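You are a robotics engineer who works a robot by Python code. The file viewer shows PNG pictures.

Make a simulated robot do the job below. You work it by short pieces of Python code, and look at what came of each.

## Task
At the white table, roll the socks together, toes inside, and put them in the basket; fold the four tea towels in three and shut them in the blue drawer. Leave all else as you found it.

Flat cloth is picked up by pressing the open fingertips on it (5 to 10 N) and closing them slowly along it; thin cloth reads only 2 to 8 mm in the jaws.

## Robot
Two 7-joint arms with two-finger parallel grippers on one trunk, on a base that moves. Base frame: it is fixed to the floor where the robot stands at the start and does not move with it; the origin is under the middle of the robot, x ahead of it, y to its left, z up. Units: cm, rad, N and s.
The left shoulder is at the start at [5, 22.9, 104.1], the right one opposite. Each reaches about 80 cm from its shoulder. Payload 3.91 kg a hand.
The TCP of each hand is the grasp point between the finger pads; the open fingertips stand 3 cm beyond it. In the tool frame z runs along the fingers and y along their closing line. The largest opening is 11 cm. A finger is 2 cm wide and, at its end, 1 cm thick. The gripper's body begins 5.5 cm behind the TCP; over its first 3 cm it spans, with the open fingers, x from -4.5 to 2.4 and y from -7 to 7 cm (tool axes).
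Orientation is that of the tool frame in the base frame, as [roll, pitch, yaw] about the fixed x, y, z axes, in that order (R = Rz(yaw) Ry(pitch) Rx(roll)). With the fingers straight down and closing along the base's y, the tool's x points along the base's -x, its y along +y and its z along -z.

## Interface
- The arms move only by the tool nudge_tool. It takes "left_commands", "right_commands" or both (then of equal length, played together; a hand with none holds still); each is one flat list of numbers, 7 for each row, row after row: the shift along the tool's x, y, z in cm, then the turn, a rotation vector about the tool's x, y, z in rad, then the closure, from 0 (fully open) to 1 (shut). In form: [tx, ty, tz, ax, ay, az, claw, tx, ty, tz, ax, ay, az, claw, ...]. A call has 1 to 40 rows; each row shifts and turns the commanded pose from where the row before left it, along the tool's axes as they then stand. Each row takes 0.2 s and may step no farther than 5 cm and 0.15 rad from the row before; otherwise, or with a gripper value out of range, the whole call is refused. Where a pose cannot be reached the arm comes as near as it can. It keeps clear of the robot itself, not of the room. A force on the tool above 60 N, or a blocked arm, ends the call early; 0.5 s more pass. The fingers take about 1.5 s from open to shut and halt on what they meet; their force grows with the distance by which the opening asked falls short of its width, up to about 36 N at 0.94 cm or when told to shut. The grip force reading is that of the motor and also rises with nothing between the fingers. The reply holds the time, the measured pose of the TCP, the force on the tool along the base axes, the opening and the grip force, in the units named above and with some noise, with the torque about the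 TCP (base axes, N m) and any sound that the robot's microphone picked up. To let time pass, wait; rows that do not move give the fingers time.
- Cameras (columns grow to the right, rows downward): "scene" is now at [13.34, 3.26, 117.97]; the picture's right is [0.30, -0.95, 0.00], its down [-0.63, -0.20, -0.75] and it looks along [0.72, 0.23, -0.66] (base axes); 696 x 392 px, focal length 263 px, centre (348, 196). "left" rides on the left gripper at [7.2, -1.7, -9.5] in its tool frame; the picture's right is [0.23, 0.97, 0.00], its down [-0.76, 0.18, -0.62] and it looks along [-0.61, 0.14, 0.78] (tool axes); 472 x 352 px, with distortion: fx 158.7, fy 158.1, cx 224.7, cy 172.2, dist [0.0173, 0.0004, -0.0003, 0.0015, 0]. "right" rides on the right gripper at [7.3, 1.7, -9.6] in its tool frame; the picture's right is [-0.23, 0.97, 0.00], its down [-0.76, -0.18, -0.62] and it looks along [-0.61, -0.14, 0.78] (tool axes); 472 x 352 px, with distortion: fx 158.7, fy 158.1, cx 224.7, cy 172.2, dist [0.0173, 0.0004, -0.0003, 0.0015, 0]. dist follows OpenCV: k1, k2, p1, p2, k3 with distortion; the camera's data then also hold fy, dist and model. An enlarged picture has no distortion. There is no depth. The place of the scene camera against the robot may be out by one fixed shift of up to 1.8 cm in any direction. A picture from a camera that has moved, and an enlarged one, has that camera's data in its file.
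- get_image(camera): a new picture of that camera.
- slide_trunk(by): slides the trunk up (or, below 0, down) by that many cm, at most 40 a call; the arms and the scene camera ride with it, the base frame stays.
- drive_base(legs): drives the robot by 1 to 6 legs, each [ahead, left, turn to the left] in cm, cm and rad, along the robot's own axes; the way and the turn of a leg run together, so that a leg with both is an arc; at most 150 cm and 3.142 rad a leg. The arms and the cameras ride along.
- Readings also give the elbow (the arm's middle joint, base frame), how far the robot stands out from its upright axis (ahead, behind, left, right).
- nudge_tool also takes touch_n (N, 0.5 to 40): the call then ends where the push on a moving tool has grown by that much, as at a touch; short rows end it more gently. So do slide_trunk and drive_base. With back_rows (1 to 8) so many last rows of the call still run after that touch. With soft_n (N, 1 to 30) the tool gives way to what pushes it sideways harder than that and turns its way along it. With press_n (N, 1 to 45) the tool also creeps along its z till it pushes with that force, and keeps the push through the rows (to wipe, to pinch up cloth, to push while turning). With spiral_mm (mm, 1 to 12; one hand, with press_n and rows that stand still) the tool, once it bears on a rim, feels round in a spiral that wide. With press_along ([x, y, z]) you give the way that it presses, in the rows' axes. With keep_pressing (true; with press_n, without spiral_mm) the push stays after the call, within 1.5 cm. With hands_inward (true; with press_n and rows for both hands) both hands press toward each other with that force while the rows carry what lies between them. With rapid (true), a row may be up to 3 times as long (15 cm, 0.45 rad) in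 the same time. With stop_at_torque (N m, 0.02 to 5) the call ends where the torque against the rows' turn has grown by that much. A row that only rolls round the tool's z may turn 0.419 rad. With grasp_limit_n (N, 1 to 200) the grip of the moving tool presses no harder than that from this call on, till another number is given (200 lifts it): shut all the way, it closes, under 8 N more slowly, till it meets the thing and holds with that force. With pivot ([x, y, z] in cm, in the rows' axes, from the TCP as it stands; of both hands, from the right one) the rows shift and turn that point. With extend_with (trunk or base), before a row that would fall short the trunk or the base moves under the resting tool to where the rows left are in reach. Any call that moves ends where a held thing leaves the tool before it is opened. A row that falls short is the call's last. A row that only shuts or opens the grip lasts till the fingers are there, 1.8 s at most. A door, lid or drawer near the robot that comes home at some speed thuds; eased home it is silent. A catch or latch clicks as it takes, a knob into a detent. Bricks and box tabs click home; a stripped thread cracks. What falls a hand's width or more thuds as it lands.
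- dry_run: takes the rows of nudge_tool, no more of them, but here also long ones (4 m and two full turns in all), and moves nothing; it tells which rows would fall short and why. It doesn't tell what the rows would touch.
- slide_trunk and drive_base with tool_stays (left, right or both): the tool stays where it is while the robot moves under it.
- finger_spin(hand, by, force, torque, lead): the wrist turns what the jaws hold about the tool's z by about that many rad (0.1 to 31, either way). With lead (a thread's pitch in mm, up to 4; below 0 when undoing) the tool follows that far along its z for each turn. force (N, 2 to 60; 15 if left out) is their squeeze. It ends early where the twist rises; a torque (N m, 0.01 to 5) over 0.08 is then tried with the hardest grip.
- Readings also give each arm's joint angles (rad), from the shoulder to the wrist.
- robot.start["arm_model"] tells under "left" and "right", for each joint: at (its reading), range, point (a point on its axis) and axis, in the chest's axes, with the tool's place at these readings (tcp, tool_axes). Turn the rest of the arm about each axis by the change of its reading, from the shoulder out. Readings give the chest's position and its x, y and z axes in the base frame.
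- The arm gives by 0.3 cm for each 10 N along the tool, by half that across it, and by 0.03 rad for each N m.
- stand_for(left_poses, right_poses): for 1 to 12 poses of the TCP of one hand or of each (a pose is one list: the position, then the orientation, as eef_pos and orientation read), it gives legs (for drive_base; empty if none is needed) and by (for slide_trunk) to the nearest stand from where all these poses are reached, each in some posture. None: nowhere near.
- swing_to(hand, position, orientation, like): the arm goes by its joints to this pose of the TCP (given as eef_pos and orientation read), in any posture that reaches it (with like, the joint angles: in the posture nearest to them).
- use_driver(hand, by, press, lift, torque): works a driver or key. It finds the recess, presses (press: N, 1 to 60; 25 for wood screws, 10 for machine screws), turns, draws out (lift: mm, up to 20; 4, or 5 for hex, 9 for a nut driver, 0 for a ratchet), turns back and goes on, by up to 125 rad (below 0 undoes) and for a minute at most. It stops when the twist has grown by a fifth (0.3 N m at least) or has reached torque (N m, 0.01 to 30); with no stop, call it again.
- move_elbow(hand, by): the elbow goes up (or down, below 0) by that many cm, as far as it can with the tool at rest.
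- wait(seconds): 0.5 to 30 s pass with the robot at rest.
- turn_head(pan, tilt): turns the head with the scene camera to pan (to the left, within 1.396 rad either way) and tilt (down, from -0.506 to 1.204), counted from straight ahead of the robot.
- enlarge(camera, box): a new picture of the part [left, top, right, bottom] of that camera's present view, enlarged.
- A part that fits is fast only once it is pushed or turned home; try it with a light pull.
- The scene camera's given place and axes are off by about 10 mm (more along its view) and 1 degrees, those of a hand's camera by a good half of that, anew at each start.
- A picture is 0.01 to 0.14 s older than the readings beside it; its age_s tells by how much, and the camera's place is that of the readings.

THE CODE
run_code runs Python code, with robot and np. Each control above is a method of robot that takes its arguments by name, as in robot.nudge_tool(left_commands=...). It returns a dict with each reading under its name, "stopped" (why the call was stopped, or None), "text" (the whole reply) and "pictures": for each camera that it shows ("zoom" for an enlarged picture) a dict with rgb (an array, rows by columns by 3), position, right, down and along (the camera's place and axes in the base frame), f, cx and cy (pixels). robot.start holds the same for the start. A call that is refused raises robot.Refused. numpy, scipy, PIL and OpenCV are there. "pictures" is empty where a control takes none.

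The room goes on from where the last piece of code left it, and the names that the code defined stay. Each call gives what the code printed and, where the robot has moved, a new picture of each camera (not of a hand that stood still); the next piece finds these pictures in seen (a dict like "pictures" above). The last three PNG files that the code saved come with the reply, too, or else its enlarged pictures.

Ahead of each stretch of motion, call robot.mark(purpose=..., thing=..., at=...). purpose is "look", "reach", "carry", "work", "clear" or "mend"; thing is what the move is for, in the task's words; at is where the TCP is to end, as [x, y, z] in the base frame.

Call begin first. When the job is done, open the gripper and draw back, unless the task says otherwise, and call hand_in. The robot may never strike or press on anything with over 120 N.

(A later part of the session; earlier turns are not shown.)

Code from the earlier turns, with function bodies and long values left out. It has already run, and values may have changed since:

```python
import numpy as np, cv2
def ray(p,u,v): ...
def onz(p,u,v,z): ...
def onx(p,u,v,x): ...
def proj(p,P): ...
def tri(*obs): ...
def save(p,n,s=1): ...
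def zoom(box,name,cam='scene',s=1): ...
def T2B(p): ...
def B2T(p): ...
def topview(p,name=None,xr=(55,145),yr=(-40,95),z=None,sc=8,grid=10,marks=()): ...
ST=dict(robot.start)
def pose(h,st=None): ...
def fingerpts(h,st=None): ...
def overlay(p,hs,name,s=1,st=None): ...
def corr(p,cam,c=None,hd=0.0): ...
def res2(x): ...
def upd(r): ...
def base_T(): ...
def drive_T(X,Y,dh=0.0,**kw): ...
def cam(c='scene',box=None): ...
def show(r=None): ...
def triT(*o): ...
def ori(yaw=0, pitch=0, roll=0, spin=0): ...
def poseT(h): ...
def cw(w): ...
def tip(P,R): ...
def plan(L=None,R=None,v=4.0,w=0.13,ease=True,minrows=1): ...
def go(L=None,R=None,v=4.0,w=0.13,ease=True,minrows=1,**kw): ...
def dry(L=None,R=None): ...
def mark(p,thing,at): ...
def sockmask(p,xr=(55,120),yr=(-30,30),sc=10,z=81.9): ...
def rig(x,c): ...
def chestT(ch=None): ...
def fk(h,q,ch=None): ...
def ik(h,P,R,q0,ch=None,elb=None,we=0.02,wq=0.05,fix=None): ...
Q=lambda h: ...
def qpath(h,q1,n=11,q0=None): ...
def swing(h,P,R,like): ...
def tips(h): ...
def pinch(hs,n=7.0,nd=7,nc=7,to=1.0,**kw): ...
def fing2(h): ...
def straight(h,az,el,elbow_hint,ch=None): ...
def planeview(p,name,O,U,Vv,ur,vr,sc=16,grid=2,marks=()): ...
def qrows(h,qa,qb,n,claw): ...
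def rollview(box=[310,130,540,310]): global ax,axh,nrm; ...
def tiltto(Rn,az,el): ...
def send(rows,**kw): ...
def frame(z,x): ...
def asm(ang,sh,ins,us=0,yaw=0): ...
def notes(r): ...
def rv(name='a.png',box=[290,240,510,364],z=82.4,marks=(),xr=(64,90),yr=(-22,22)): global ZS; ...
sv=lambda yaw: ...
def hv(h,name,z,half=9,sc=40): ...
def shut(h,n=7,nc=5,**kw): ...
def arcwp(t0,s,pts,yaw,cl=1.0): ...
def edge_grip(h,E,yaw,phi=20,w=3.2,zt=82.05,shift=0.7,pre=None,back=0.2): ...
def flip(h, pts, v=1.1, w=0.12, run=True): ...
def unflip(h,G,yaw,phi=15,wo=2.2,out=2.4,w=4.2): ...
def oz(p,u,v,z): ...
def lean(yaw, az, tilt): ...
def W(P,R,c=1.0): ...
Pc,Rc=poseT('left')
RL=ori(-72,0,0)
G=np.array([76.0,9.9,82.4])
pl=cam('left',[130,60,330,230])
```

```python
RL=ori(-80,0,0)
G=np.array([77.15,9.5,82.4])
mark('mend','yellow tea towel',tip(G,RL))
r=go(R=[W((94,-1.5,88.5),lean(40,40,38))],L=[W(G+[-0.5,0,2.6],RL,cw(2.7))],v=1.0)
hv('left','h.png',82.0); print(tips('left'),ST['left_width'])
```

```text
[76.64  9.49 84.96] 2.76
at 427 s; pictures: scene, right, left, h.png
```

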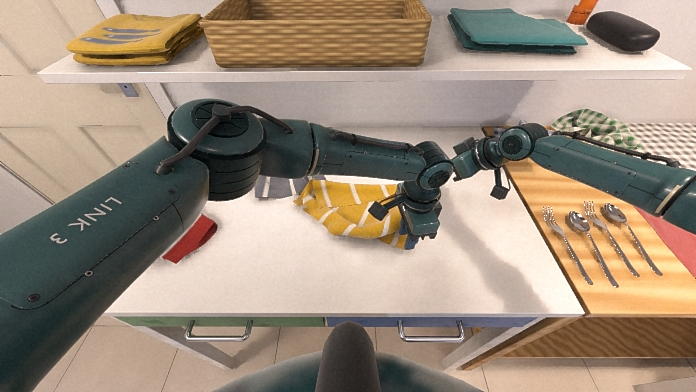

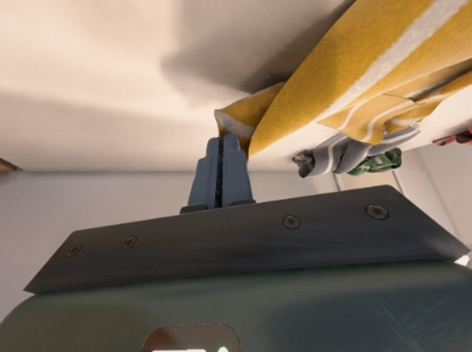

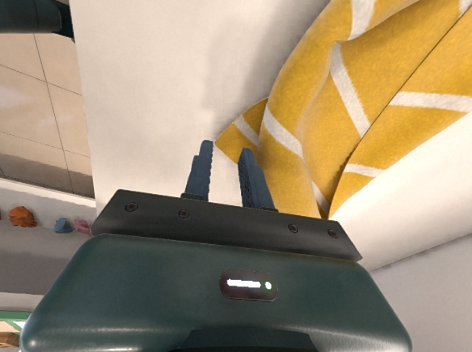

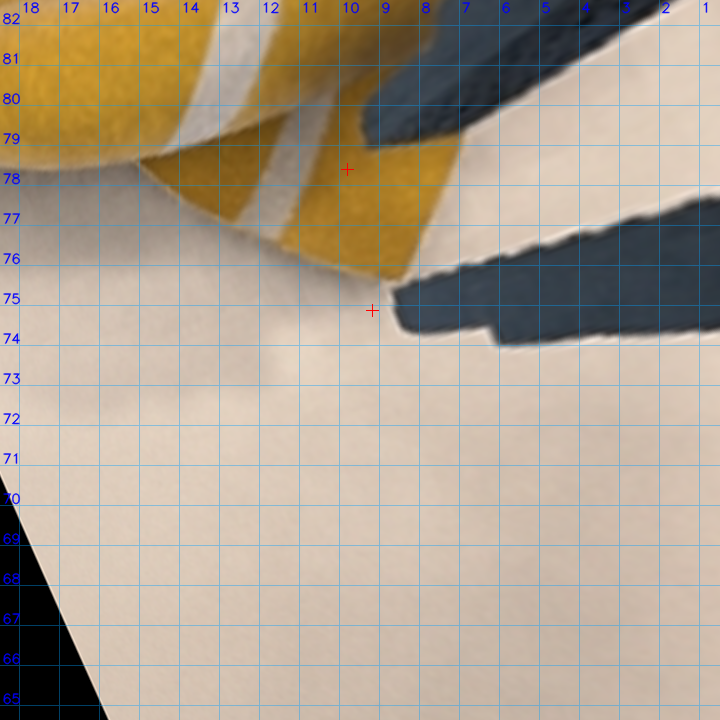

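```python
G=np.array([77.95,9.0,82.4])
r=go(L=[W(G+[-0.3,0,1.0],RL,cw(2.7)),W(G,RL,cw(2.7))],v=1.0)
r=pinch(['left'],n=7,nd=2,nc=6)
pl=cam('left',[130,60,330,230]); save(pl,'l.png',2)
```

```text
down left [78.01  8.93 82.09] [-0.89  1.03  6.8 ]
shut left [78.05  8.93 82.1 ] [ 0.76 -0.28  6.6 ] 0.0 28.3
at 433 s; pictures: scene, left, l.png
```

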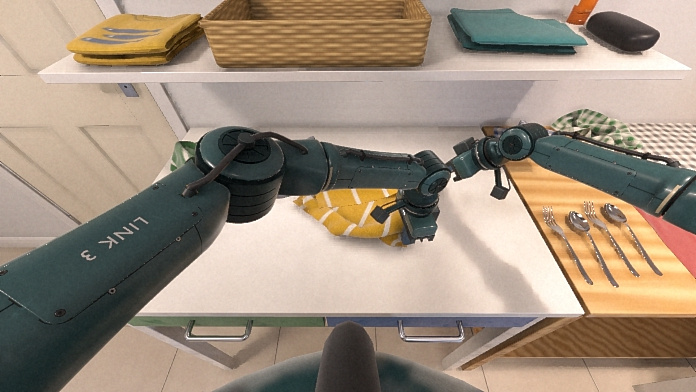

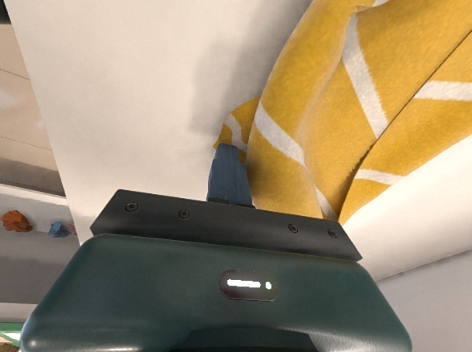

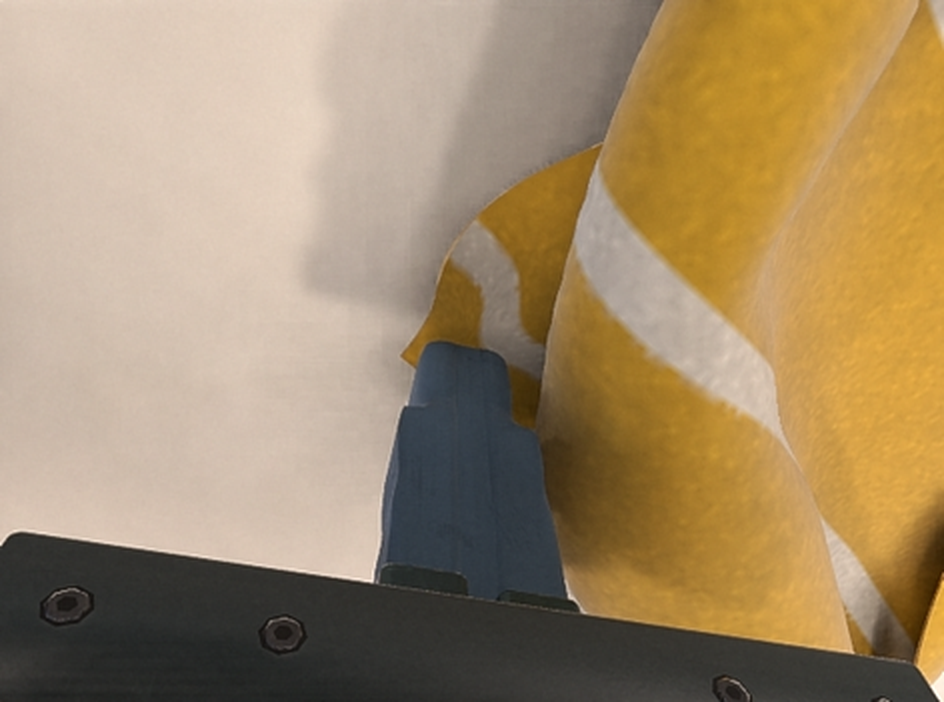

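```python
r=go(L=[W(G+[0,0,1.2],RL,1.0),W(G+[0,0,2.8],RL,cw(4.2))],v=1.0,minrows=5)
hv('left','h.png',82.0); print(tips('left'),ST['left_width'])
pl=cam('left',[170,70,290,170]); save(pl,'l.png',2)
print(poseT('left'))
```

```text
[77.88  9.01 84.94] 4.18
(array([77.89,  9.01, 87.94]), array([[-0.18,  0.98, -0.01],
       [ 0.98,  0.18,  0.  ],
       [ 0.  , -0.01, -1.  ]]))
at 435 s; pictures: scene, left, h.png, l.png
```

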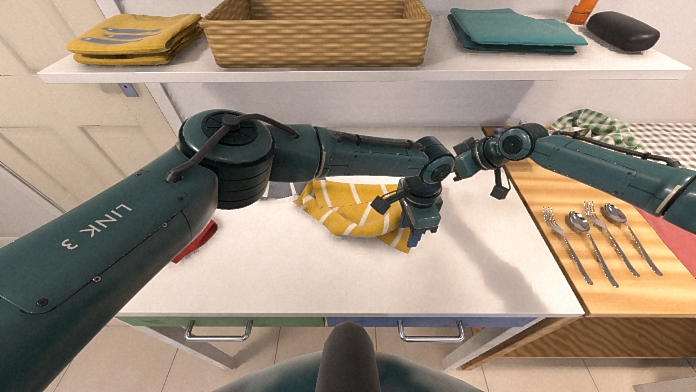

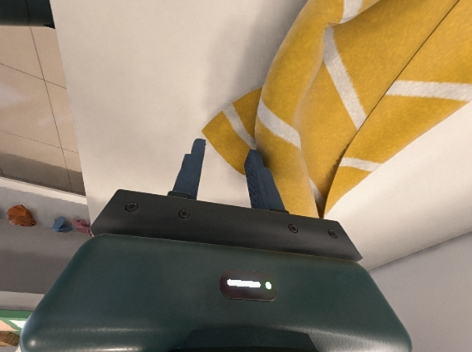

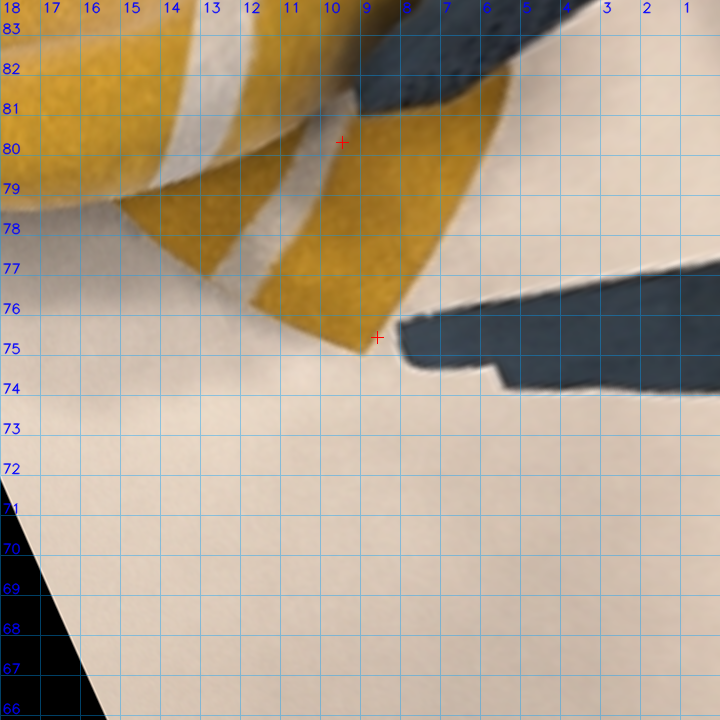

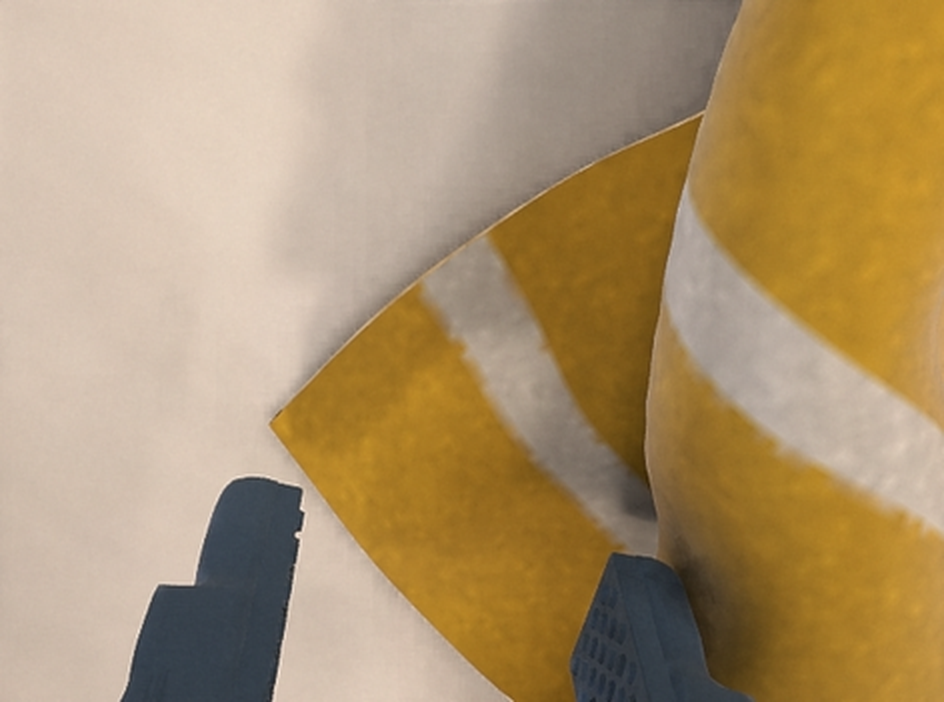

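```python
RL=ori(-110,0,0)
G=np.array([78.4,8.5,82.4])
r=go(L=[W(G+[-0.2,0,1.8],RL,cw(4.0)),W(G,RL,cw(4.0))],v=1.0)
pl=cam('left',[170,70,290,170]); save(pl,'l0.png',2)
r=pinch(['left'],n=8,nd=2,nc=9)
pl=cam('left',[170,70,290,170]); save(pl,'l.png',2)
```

```text
down left [78.42  8.54 82.11] [-0.32  0.38  8.1 ]
shut left [78.35  8.47 82.08] [-1.14 -0.04  7.8 ] 0.24 35.8
at 446 s; pictures: scene, left, l0.png, l.png
```

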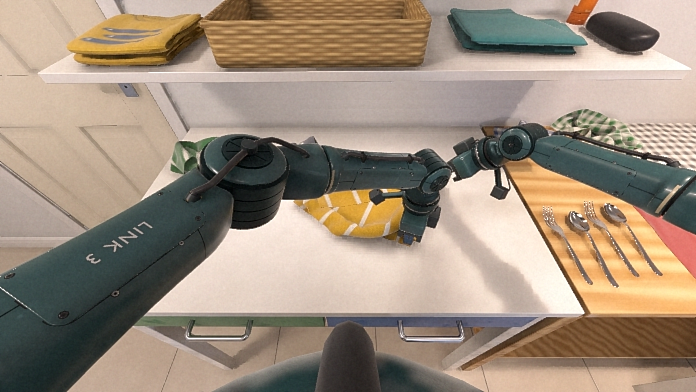

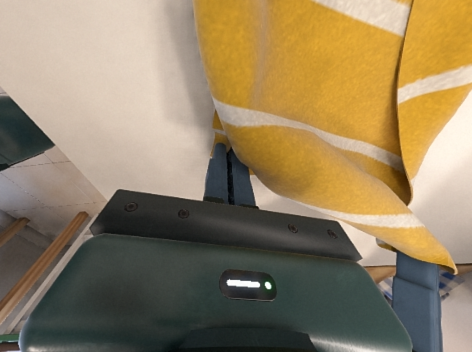

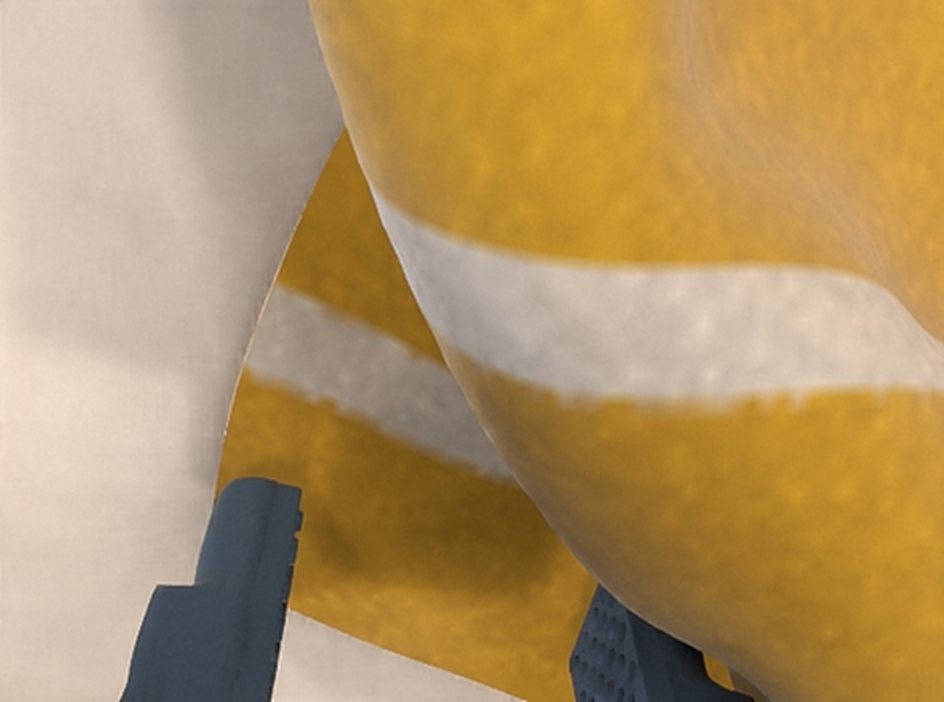

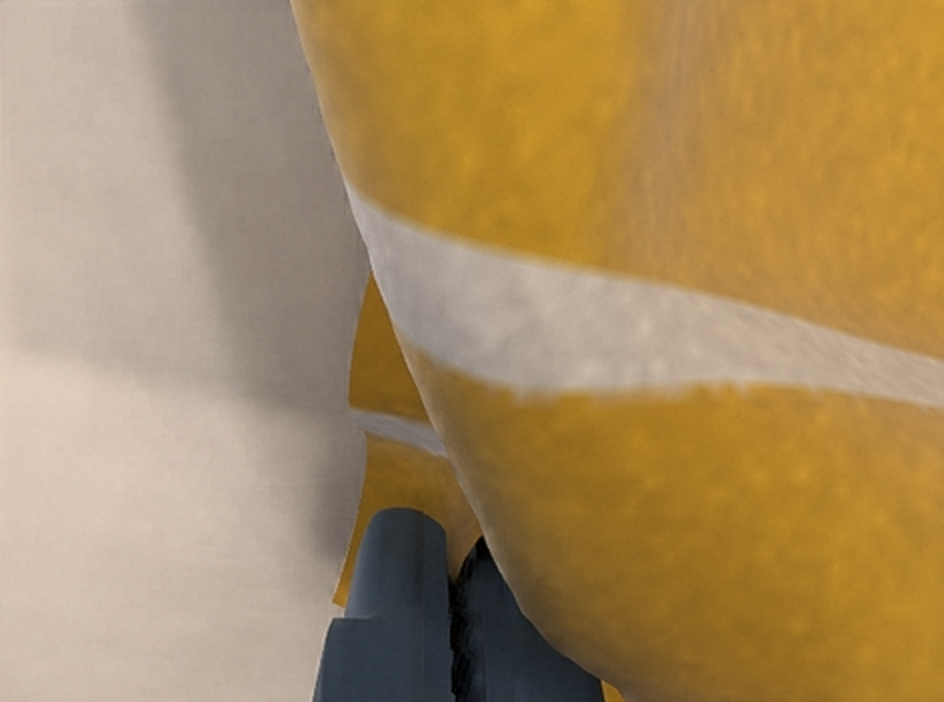

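```python
wpL=[W((76.5,11.5,88),lean(-125,-90,8)),W((73,18,102),lean(-155,-75,22)),W((69,22,122),lean(-170,-60,32))]
wpR=[W((86,0,90),lean(45,50,36)),W((78,2.5,103),lean(55,60,33)),W((69,5,122),lean(70,60,35))]
d=dry(L=wpL,R=wpR)
if 'every row' in d['text']:
    mark('work','yellow tea towel',wpL[-1][0])
    r=go(L=wpL,R=wpR,v=2.2,w=0.12); show(r)
    ps=cam('scene',[200,0,560,330]); save(ps,'s.png',2)
    pl=cam('left'); save(pl,'l.png',2)
    pr=cam('right'); save(pr,'r.png',2)
```

```text
every row is in reach
left T [ 68.37  23.3  124.23] z [ 0.26 -0.45 -0.85] x [0.96 0.22 0.18] w 0.24 g 36.1 F [-0.07 -0.29 -1.9 ] 
   q [ 2.07  0.63 -1.43  2.05  1.89 -1.25 -1.44] elb [ 59.77  61.11 134.09]
right T [ 68.33   3.41 124.56] z [ 0.28  0.5  -0.82] x [-0.25 -0.79 -0.56] w 0.22 g 36.0 F [-0.64  0.77  0.4 ] 
   q [ 1.78  1.15 -1.09  2.15  2.   -1.46 -0.09] elb [ 50.44 -28.93 125.09]
t 451.2 base (array([31.91, 21.67]), -0.0036304487628461557) chest 121.3
at 452 s; pictures: scene, right, left, s.png, l.png, r.png
```

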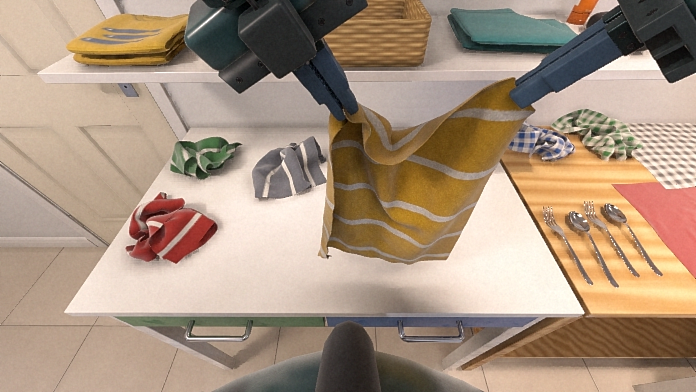

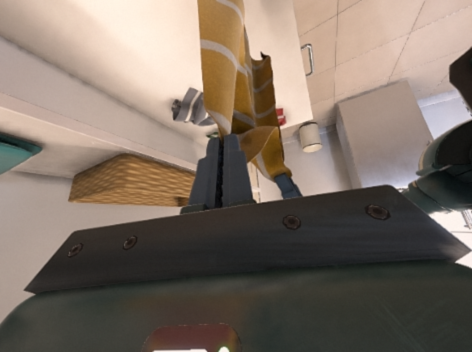

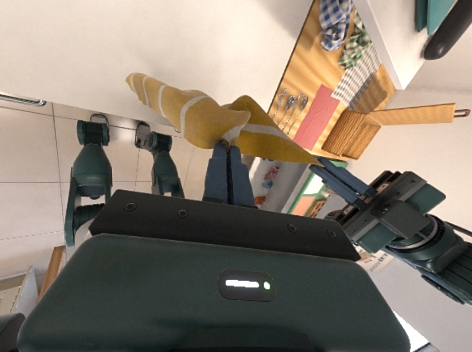

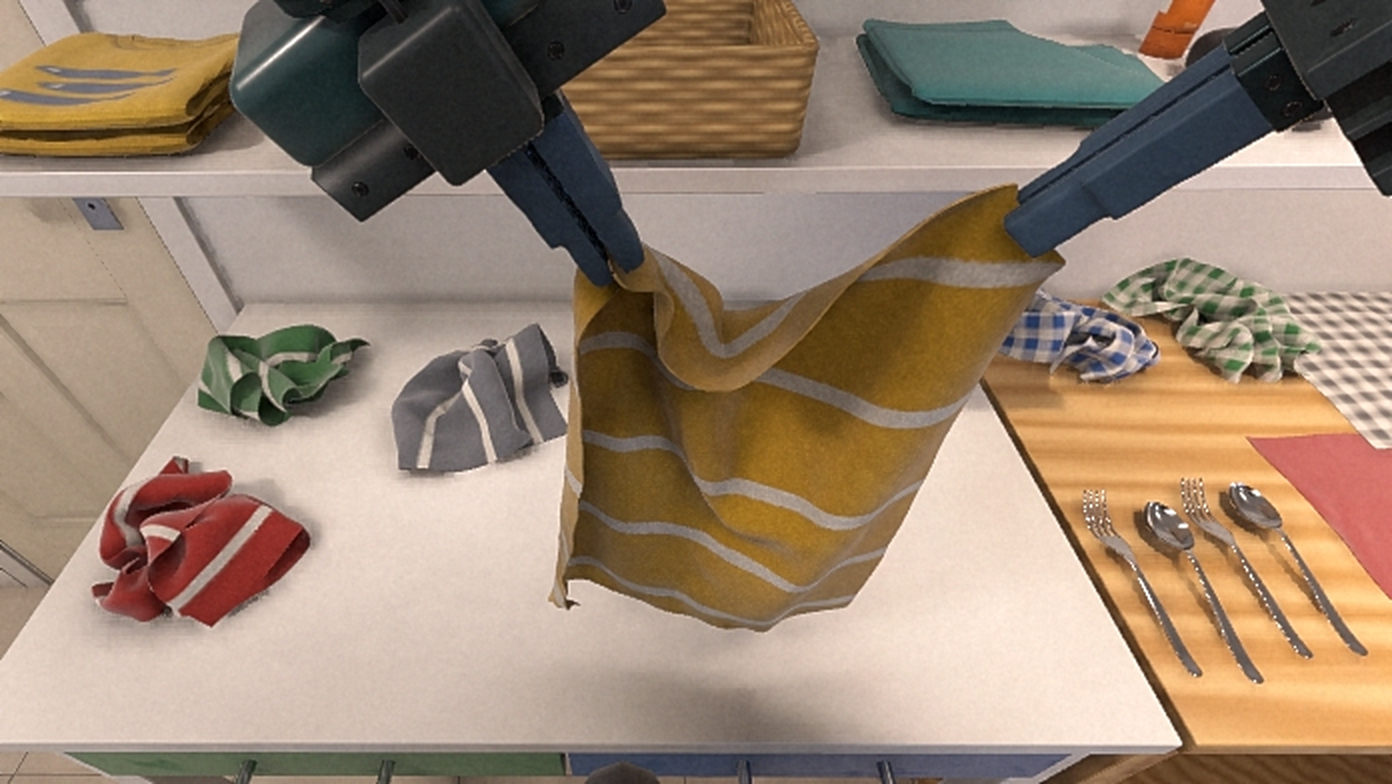

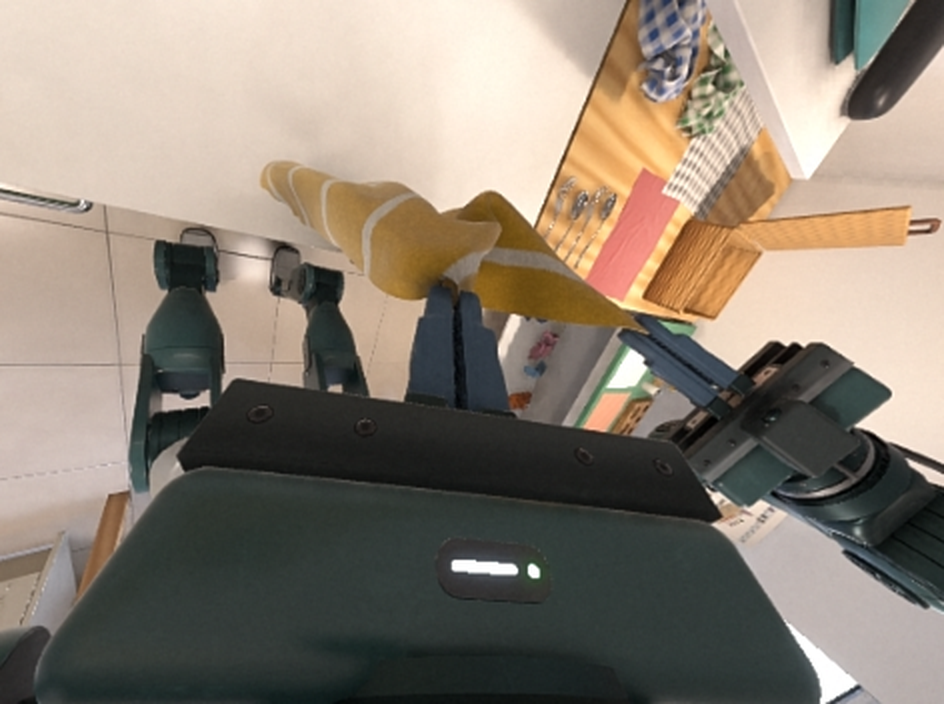

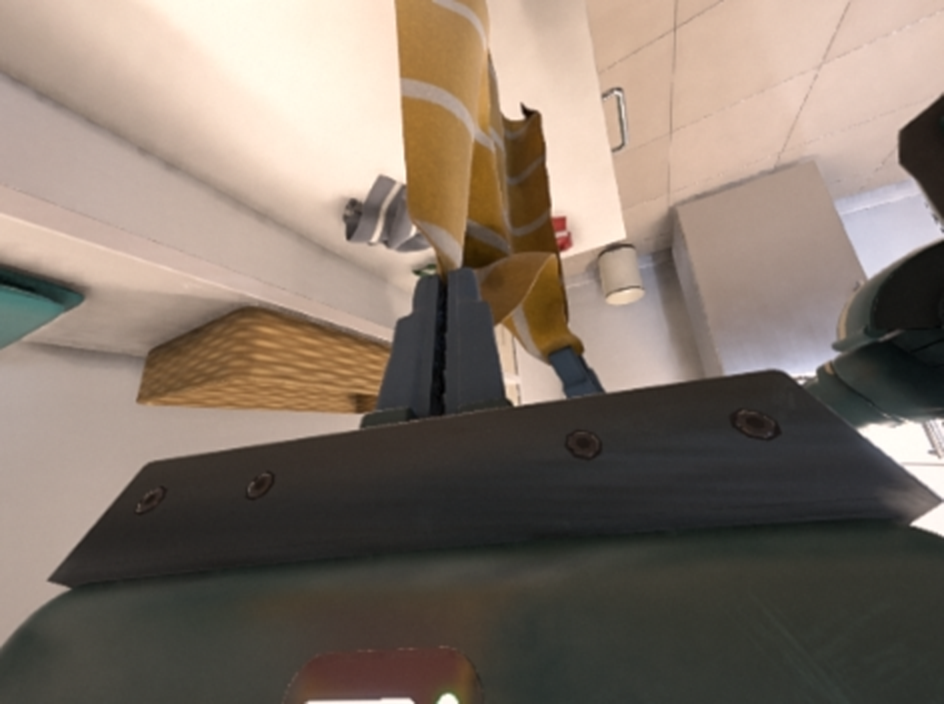

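```python
RLh=lean(-170,-60,32); RRh=lean(70,60,35)
mark('work','yellow tea towel',tip(np.array([69,25.5,121.5]),RLh))
r=go(L=[W((69,25.8,121.5),RLh)],R=[W((69,1.2,121.5),RRh)],v=0.35,ease=False,touch_n=1.5); show(r); print(r['stopped'],tips('left'),tips('right'))
ps=cam('scene',[200,0,560,330]); save(ps,'s.png',2)
pl=cam('left'); save(pl,'l.png',2)
pr=cam('right'); save(pr,'r.png',2)
```

```text
left T [ 68.1   27.16 124.05] z [ 0.27 -0.46 -0.85] x [0.96 0.22 0.18] w 0.24 g 36.2 F [-0.09 -0.39 -1.8 ] 
   q [ 2.05  0.76 -1.4   2.12  1.92 -1.28 -1.51] elb [ 57.89  64.51 132.51]
right T [ 68.1   -0.24 124.06] z [ 0.28  0.5  -0.82] x [-0.25 -0.79 -0.56] w 0.22 g 35.2 F [-0.5   0.94  0.5 ] 
   q [ 1.74  1.26 -1.06  2.14  2.04 -1.48 -0.21] elb [ 47.35 -30.28 124.09]
t 454.9 base (array([31.91, 21.67]), -0.0036304487628461557) chest 121.3
None [ 68.9   25.79 121.51] [ 68.96   1.25 121.6 ]
at 456 s; pictures: scene, right, left, s.png, l.png, r.png
```

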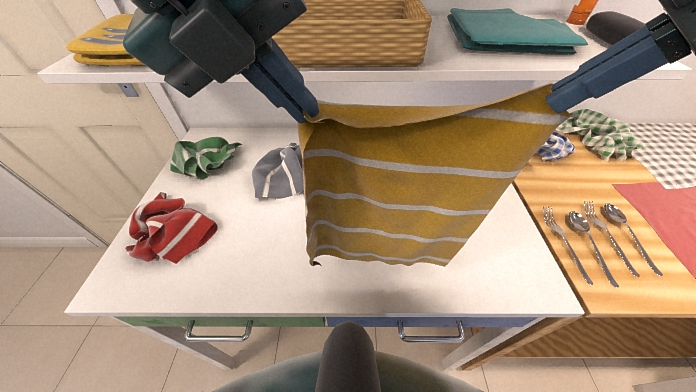

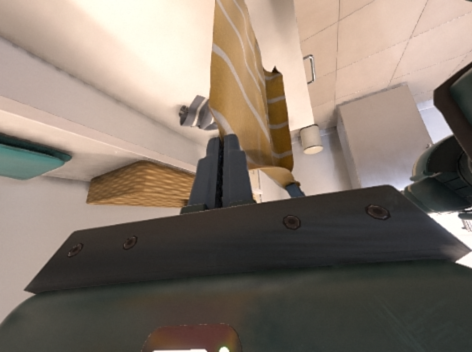

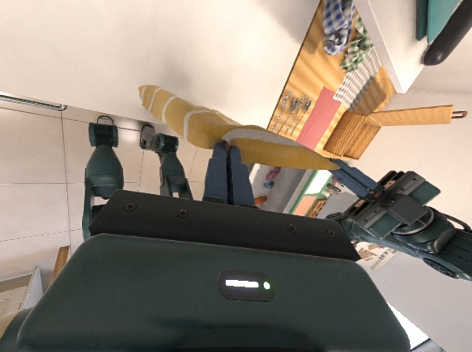

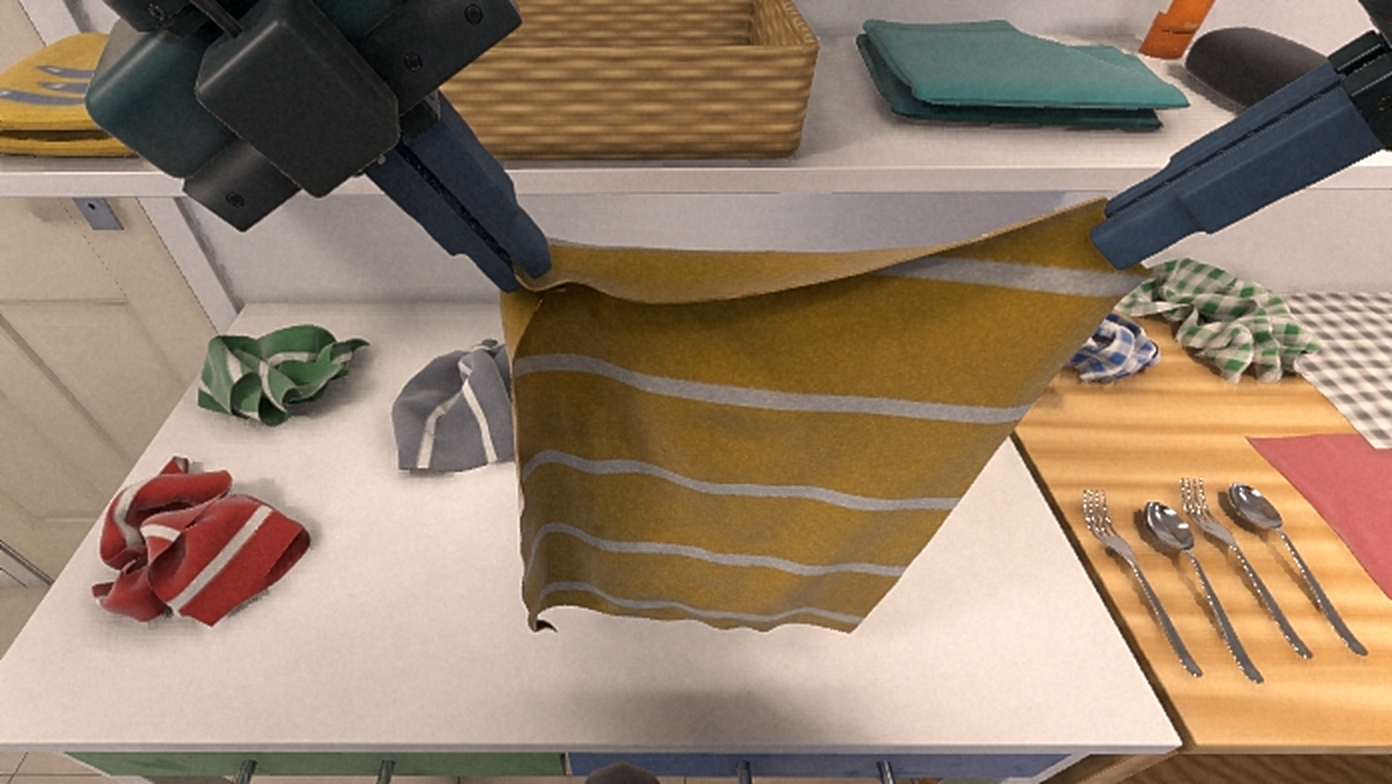

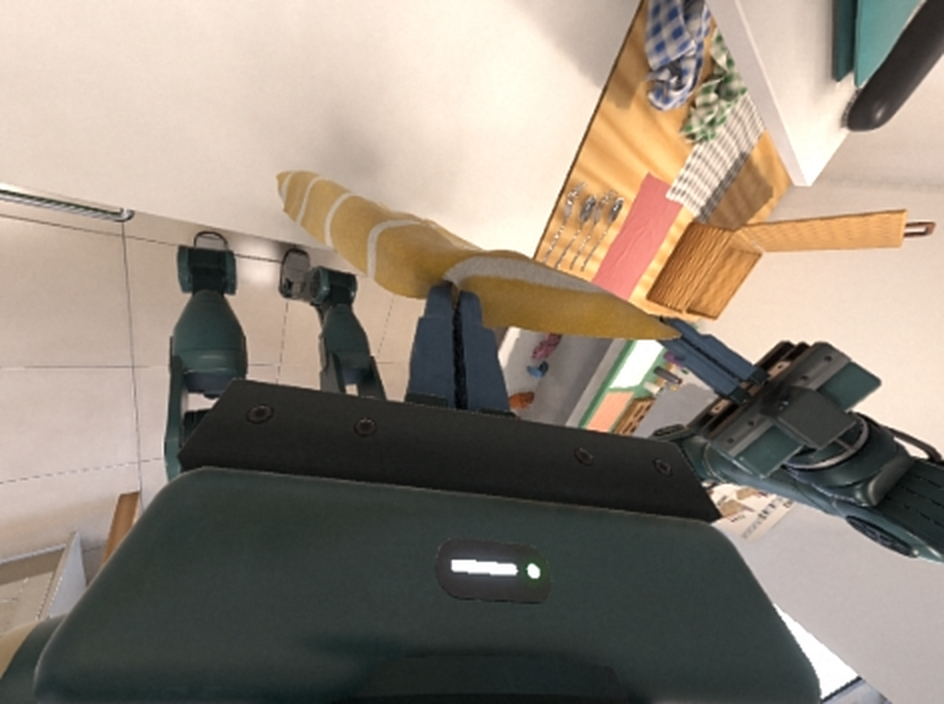

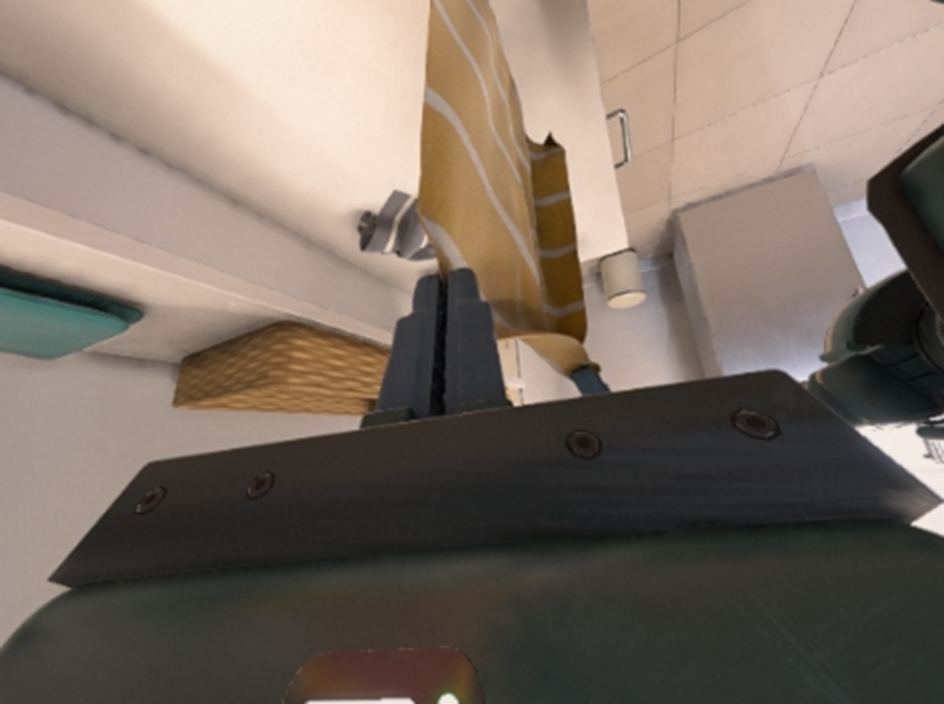

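```python
ps=cam('scene',[280,200,480,300]); pr=cam('right',[200,0,330,110]); pl=cam('left',[110,60,250,160])
save(ps,'s.png',2); save(pr,'r.png',2)
print(ps['rgb'].shape,pr['rgb'].shape)
```

```text
(392, 696, 3) (351, 472, 3)
at 456 s; pictures: s.png, r.png
```

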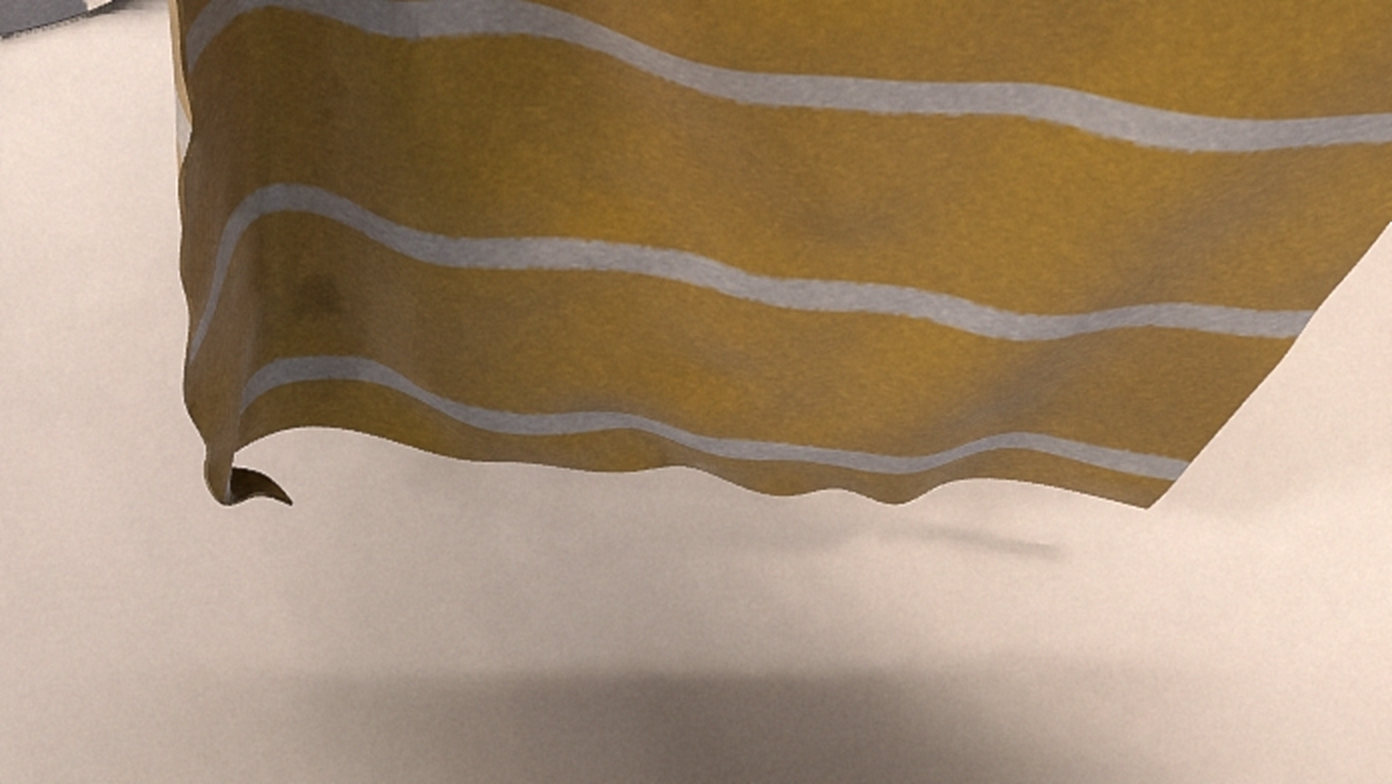

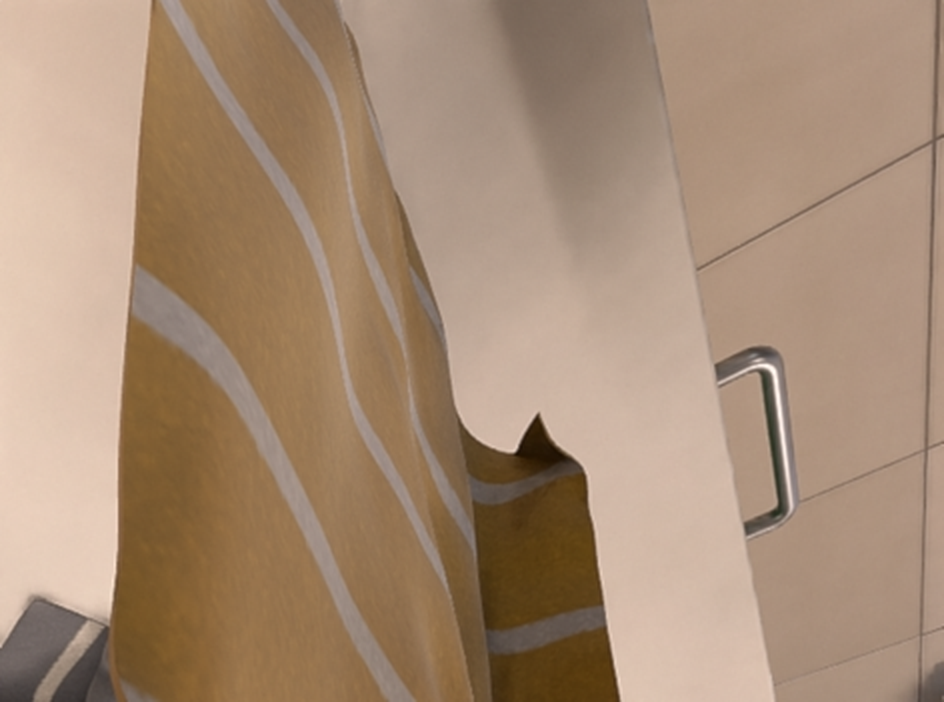

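```python
print(triT((ps,291/2,504/2),(pr,539/2,412/2)))
YL,YR=26.0,0.8
def both(x,z,RLx,RRx,yl=None,yr=None,c=1.0):
    return W((x,YL if yl is None else yl,z),RLx,c),W((x,YR if yr is None else yr,z),RRx,c)
seq=[both(63.5,120.0,lean(-178,-65,32),lean(70,65,35)),
     both(66,116.5,lean(-178,-65,32),lean(70,65,35)),
     both(80,105,lean(-178,-50,34),lean(75,50,36)),
     both(92,94.5,lean(-175,-38,38),lean(80,38,38))]
wpL=[a for a,b in seq]; wpR=[b for a,b in seq]
d=dry(L=wpL,R=wpR)
if 'every row' in d['text']:
    mark('work','yellow tea towel',wpL[-1][0])
    r=go(L=wpL,R=wpR,v=1.5,w=0.1); show(r)
    ps=cam('scene',[260,130,520,320]); save(ps,'s.png',2)
    topview(ps,'t.png',xr=(60,100),yr=(-8,34),z=82.0,sc=20,grid=2)
```

```text
(array([68.33, 27.21, 87.63]), array([0.62, 0.62]))
every row is in reach
left T [90.7  26.99 96.91] z [ 0.49 -0.38 -0.79] x [0.87 0.18 0.45] w 0.24 g 36.4 F [-0.07 -0.29 -2.4 ] 
   q [ 1.5   0.52 -1.76  1.53  1.18 -0.73 -1.85] elb [ 64.66  58.21 118.8 ]
right T [90.59 -0.38 96.85] z [ 0.49  0.38 -0.79] x [-0.05 -0.89 -0.46] w 0.22 g 35.9 F [-0.59  0.55  0.7 ] 
   q [ 1.25  0.9  -1.41  1.57  1.37 -0.81 -0.73] elb [ 56.64 -24.35 115.01]
t 462.3 base (array([31.91, 21.67]), -0.0036304487628461557) chest 121.29
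at 462 s; pictures: scene, right, left, s.png, t.png
```

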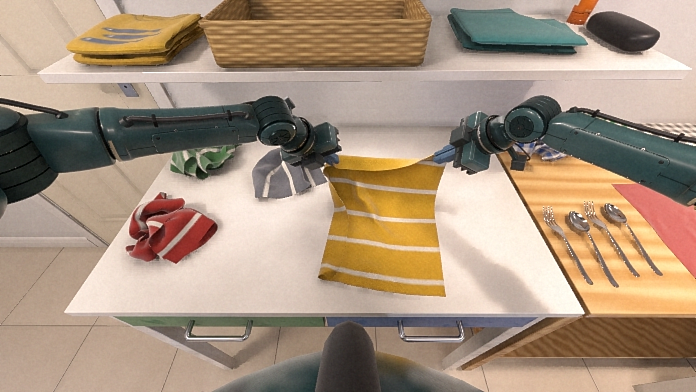

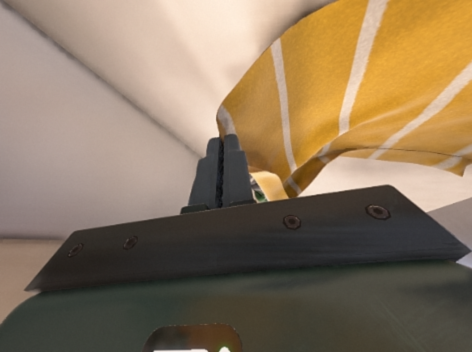

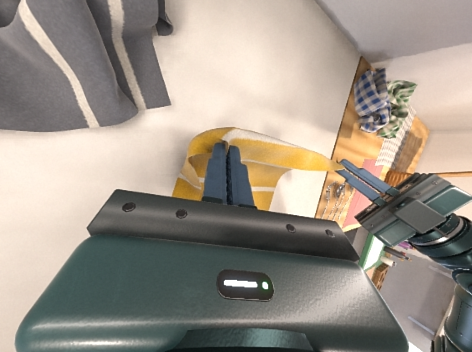

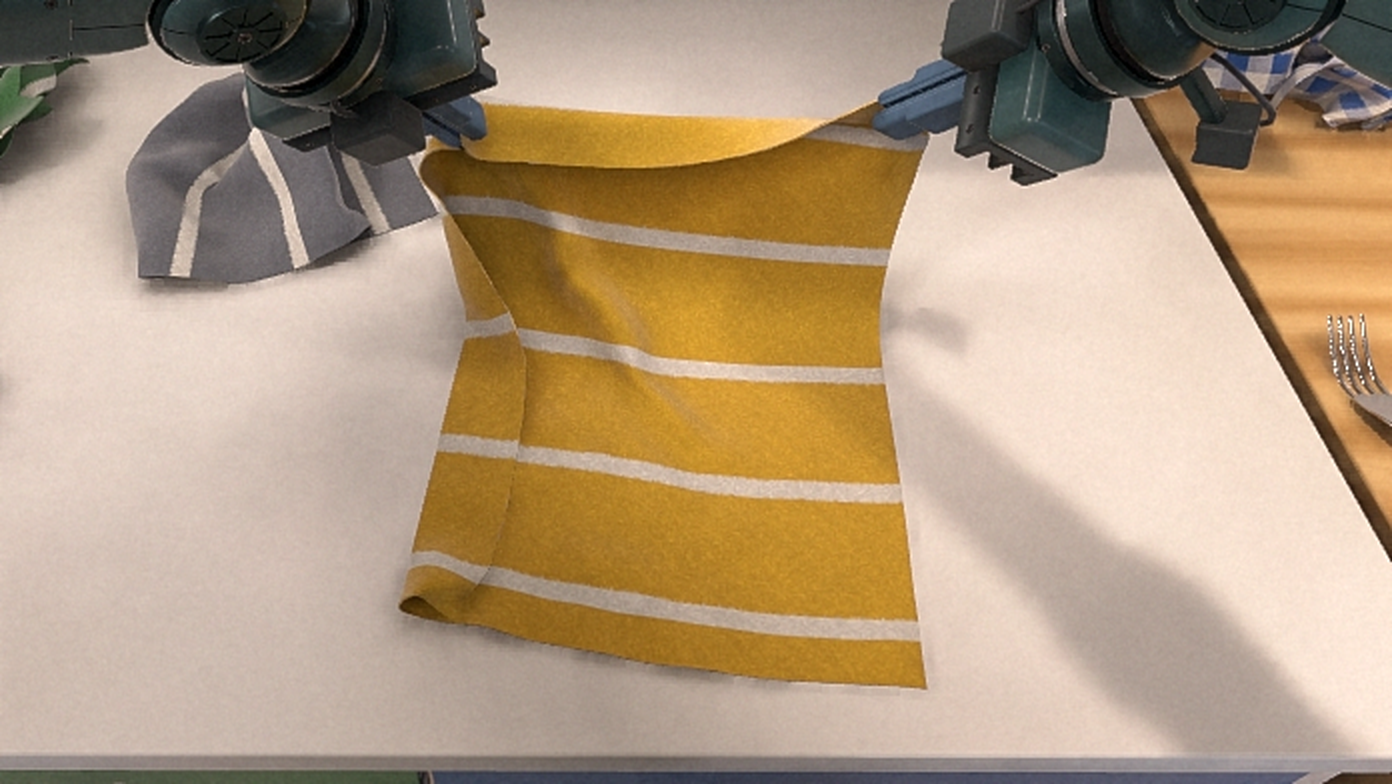

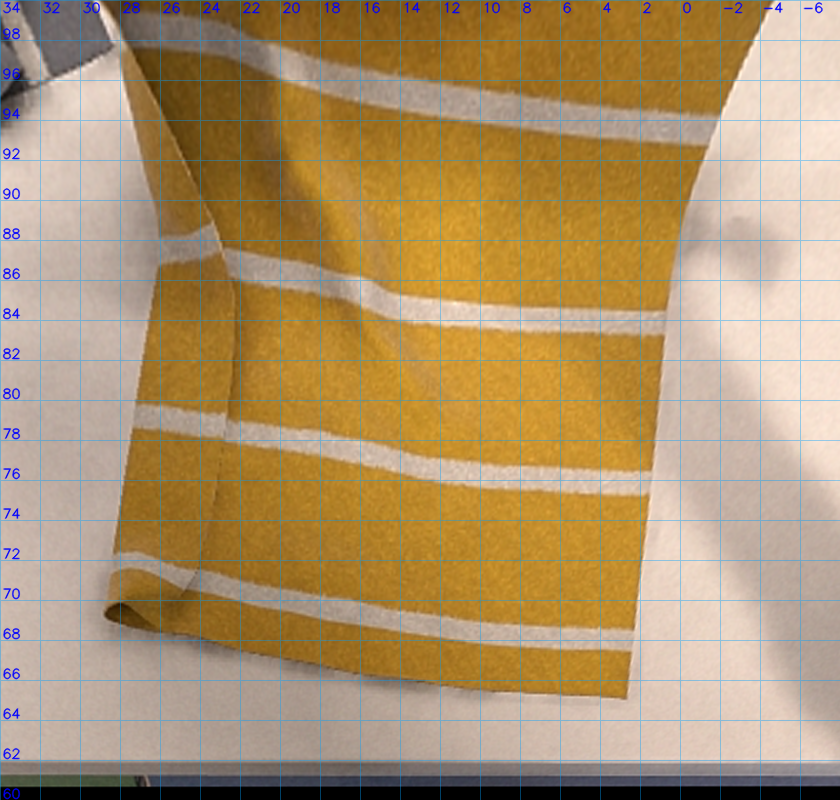

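```python
for az,tl_,yw in [(70,25,-178),(50,28,-178),(70,15,-178)]:
    wpL=[W((82,26,103),lean(yw,0,25)),W((72,26,113),lean(yw,az,tl_)),W((68,26,118.5),lean(yw,az,tl_))]
    wpR=[W((82,0.8,104),lean(75,50,36)),W((72,0.8,115),lean(70,60,35)),W((68,0.8,120.5),lean(70,65,35))]
    print(az,tl_); d=dry(L=wpL,R=wpR)
```

```text
70 25
every row is in reach
50 28
every row is in reach
70 15
every row is in reach
at 463 s; pictures: scene
```

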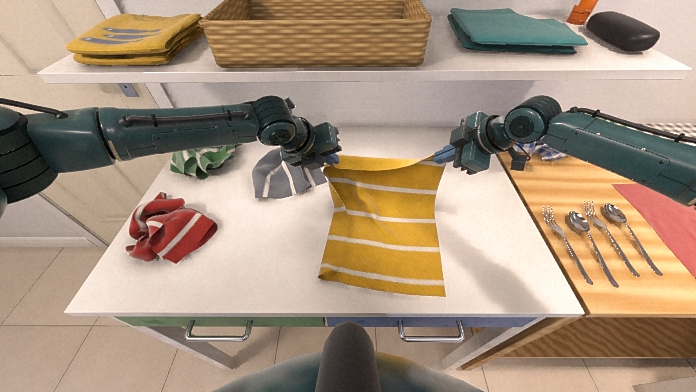

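```python
yw=-178
wpL=[W((82,26,103),lean(yw,0,25)),W((72,26,113),lean(yw,75,25)),W((68,26,118.5),lean(yw,80,28))]
wpR=[W((82,0.8,104),lean(75,50,36)),W((72,0.8,115),lean(70,60,35)),W((68,0.8,120.5),lean(70,65,35))]
d=dry(L=wpL,R=wpR)
if 'every row' in d['text']:
    mark('mend','yellow tea towel',wpL[-1][0])
    r=go(L=wpL,R=wpR,v=2.0,w=0.1); show(r)
    ps=cam('scene',[200,0,560,330]); save(ps,'s.png',2)
    pl=cam('left'); save(pl,'l.png',2)
    pr=cam('right'); save(pr,'r.png',2)
```

```text
every row is in reach
left T [ 67.58  24.48 121.27] z [ 0.08  0.45 -0.89] x [0.99 0.02 0.1 ] w 0.24 g 36.6 F [ 0.11 -3.93  0.5 ] 
   q [ 2.38  0.07 -1.87  1.66  2.2  -1.8  -1.73] elb [ 58.79  44.6  143.3 ]
right T [ 67.16  -0.56 123.02] z [ 0.24  0.52 -0.82] x [-0.27 -0.78 -0.57] w 0.22 g 35.6 F [-0.59  4.96 -0.3 ] 
   q [ 1.7   1.31 -1.06  2.16  2.09 -1.47 -0.24] elb [ 46.34 -30.74 123.51]
t 467.1 base (array([31.91, 21.67]), -0.0036304487628461557) chest 121.28
at 468 s; pictures: scene, right, left, s.png, l.png, r.png
```

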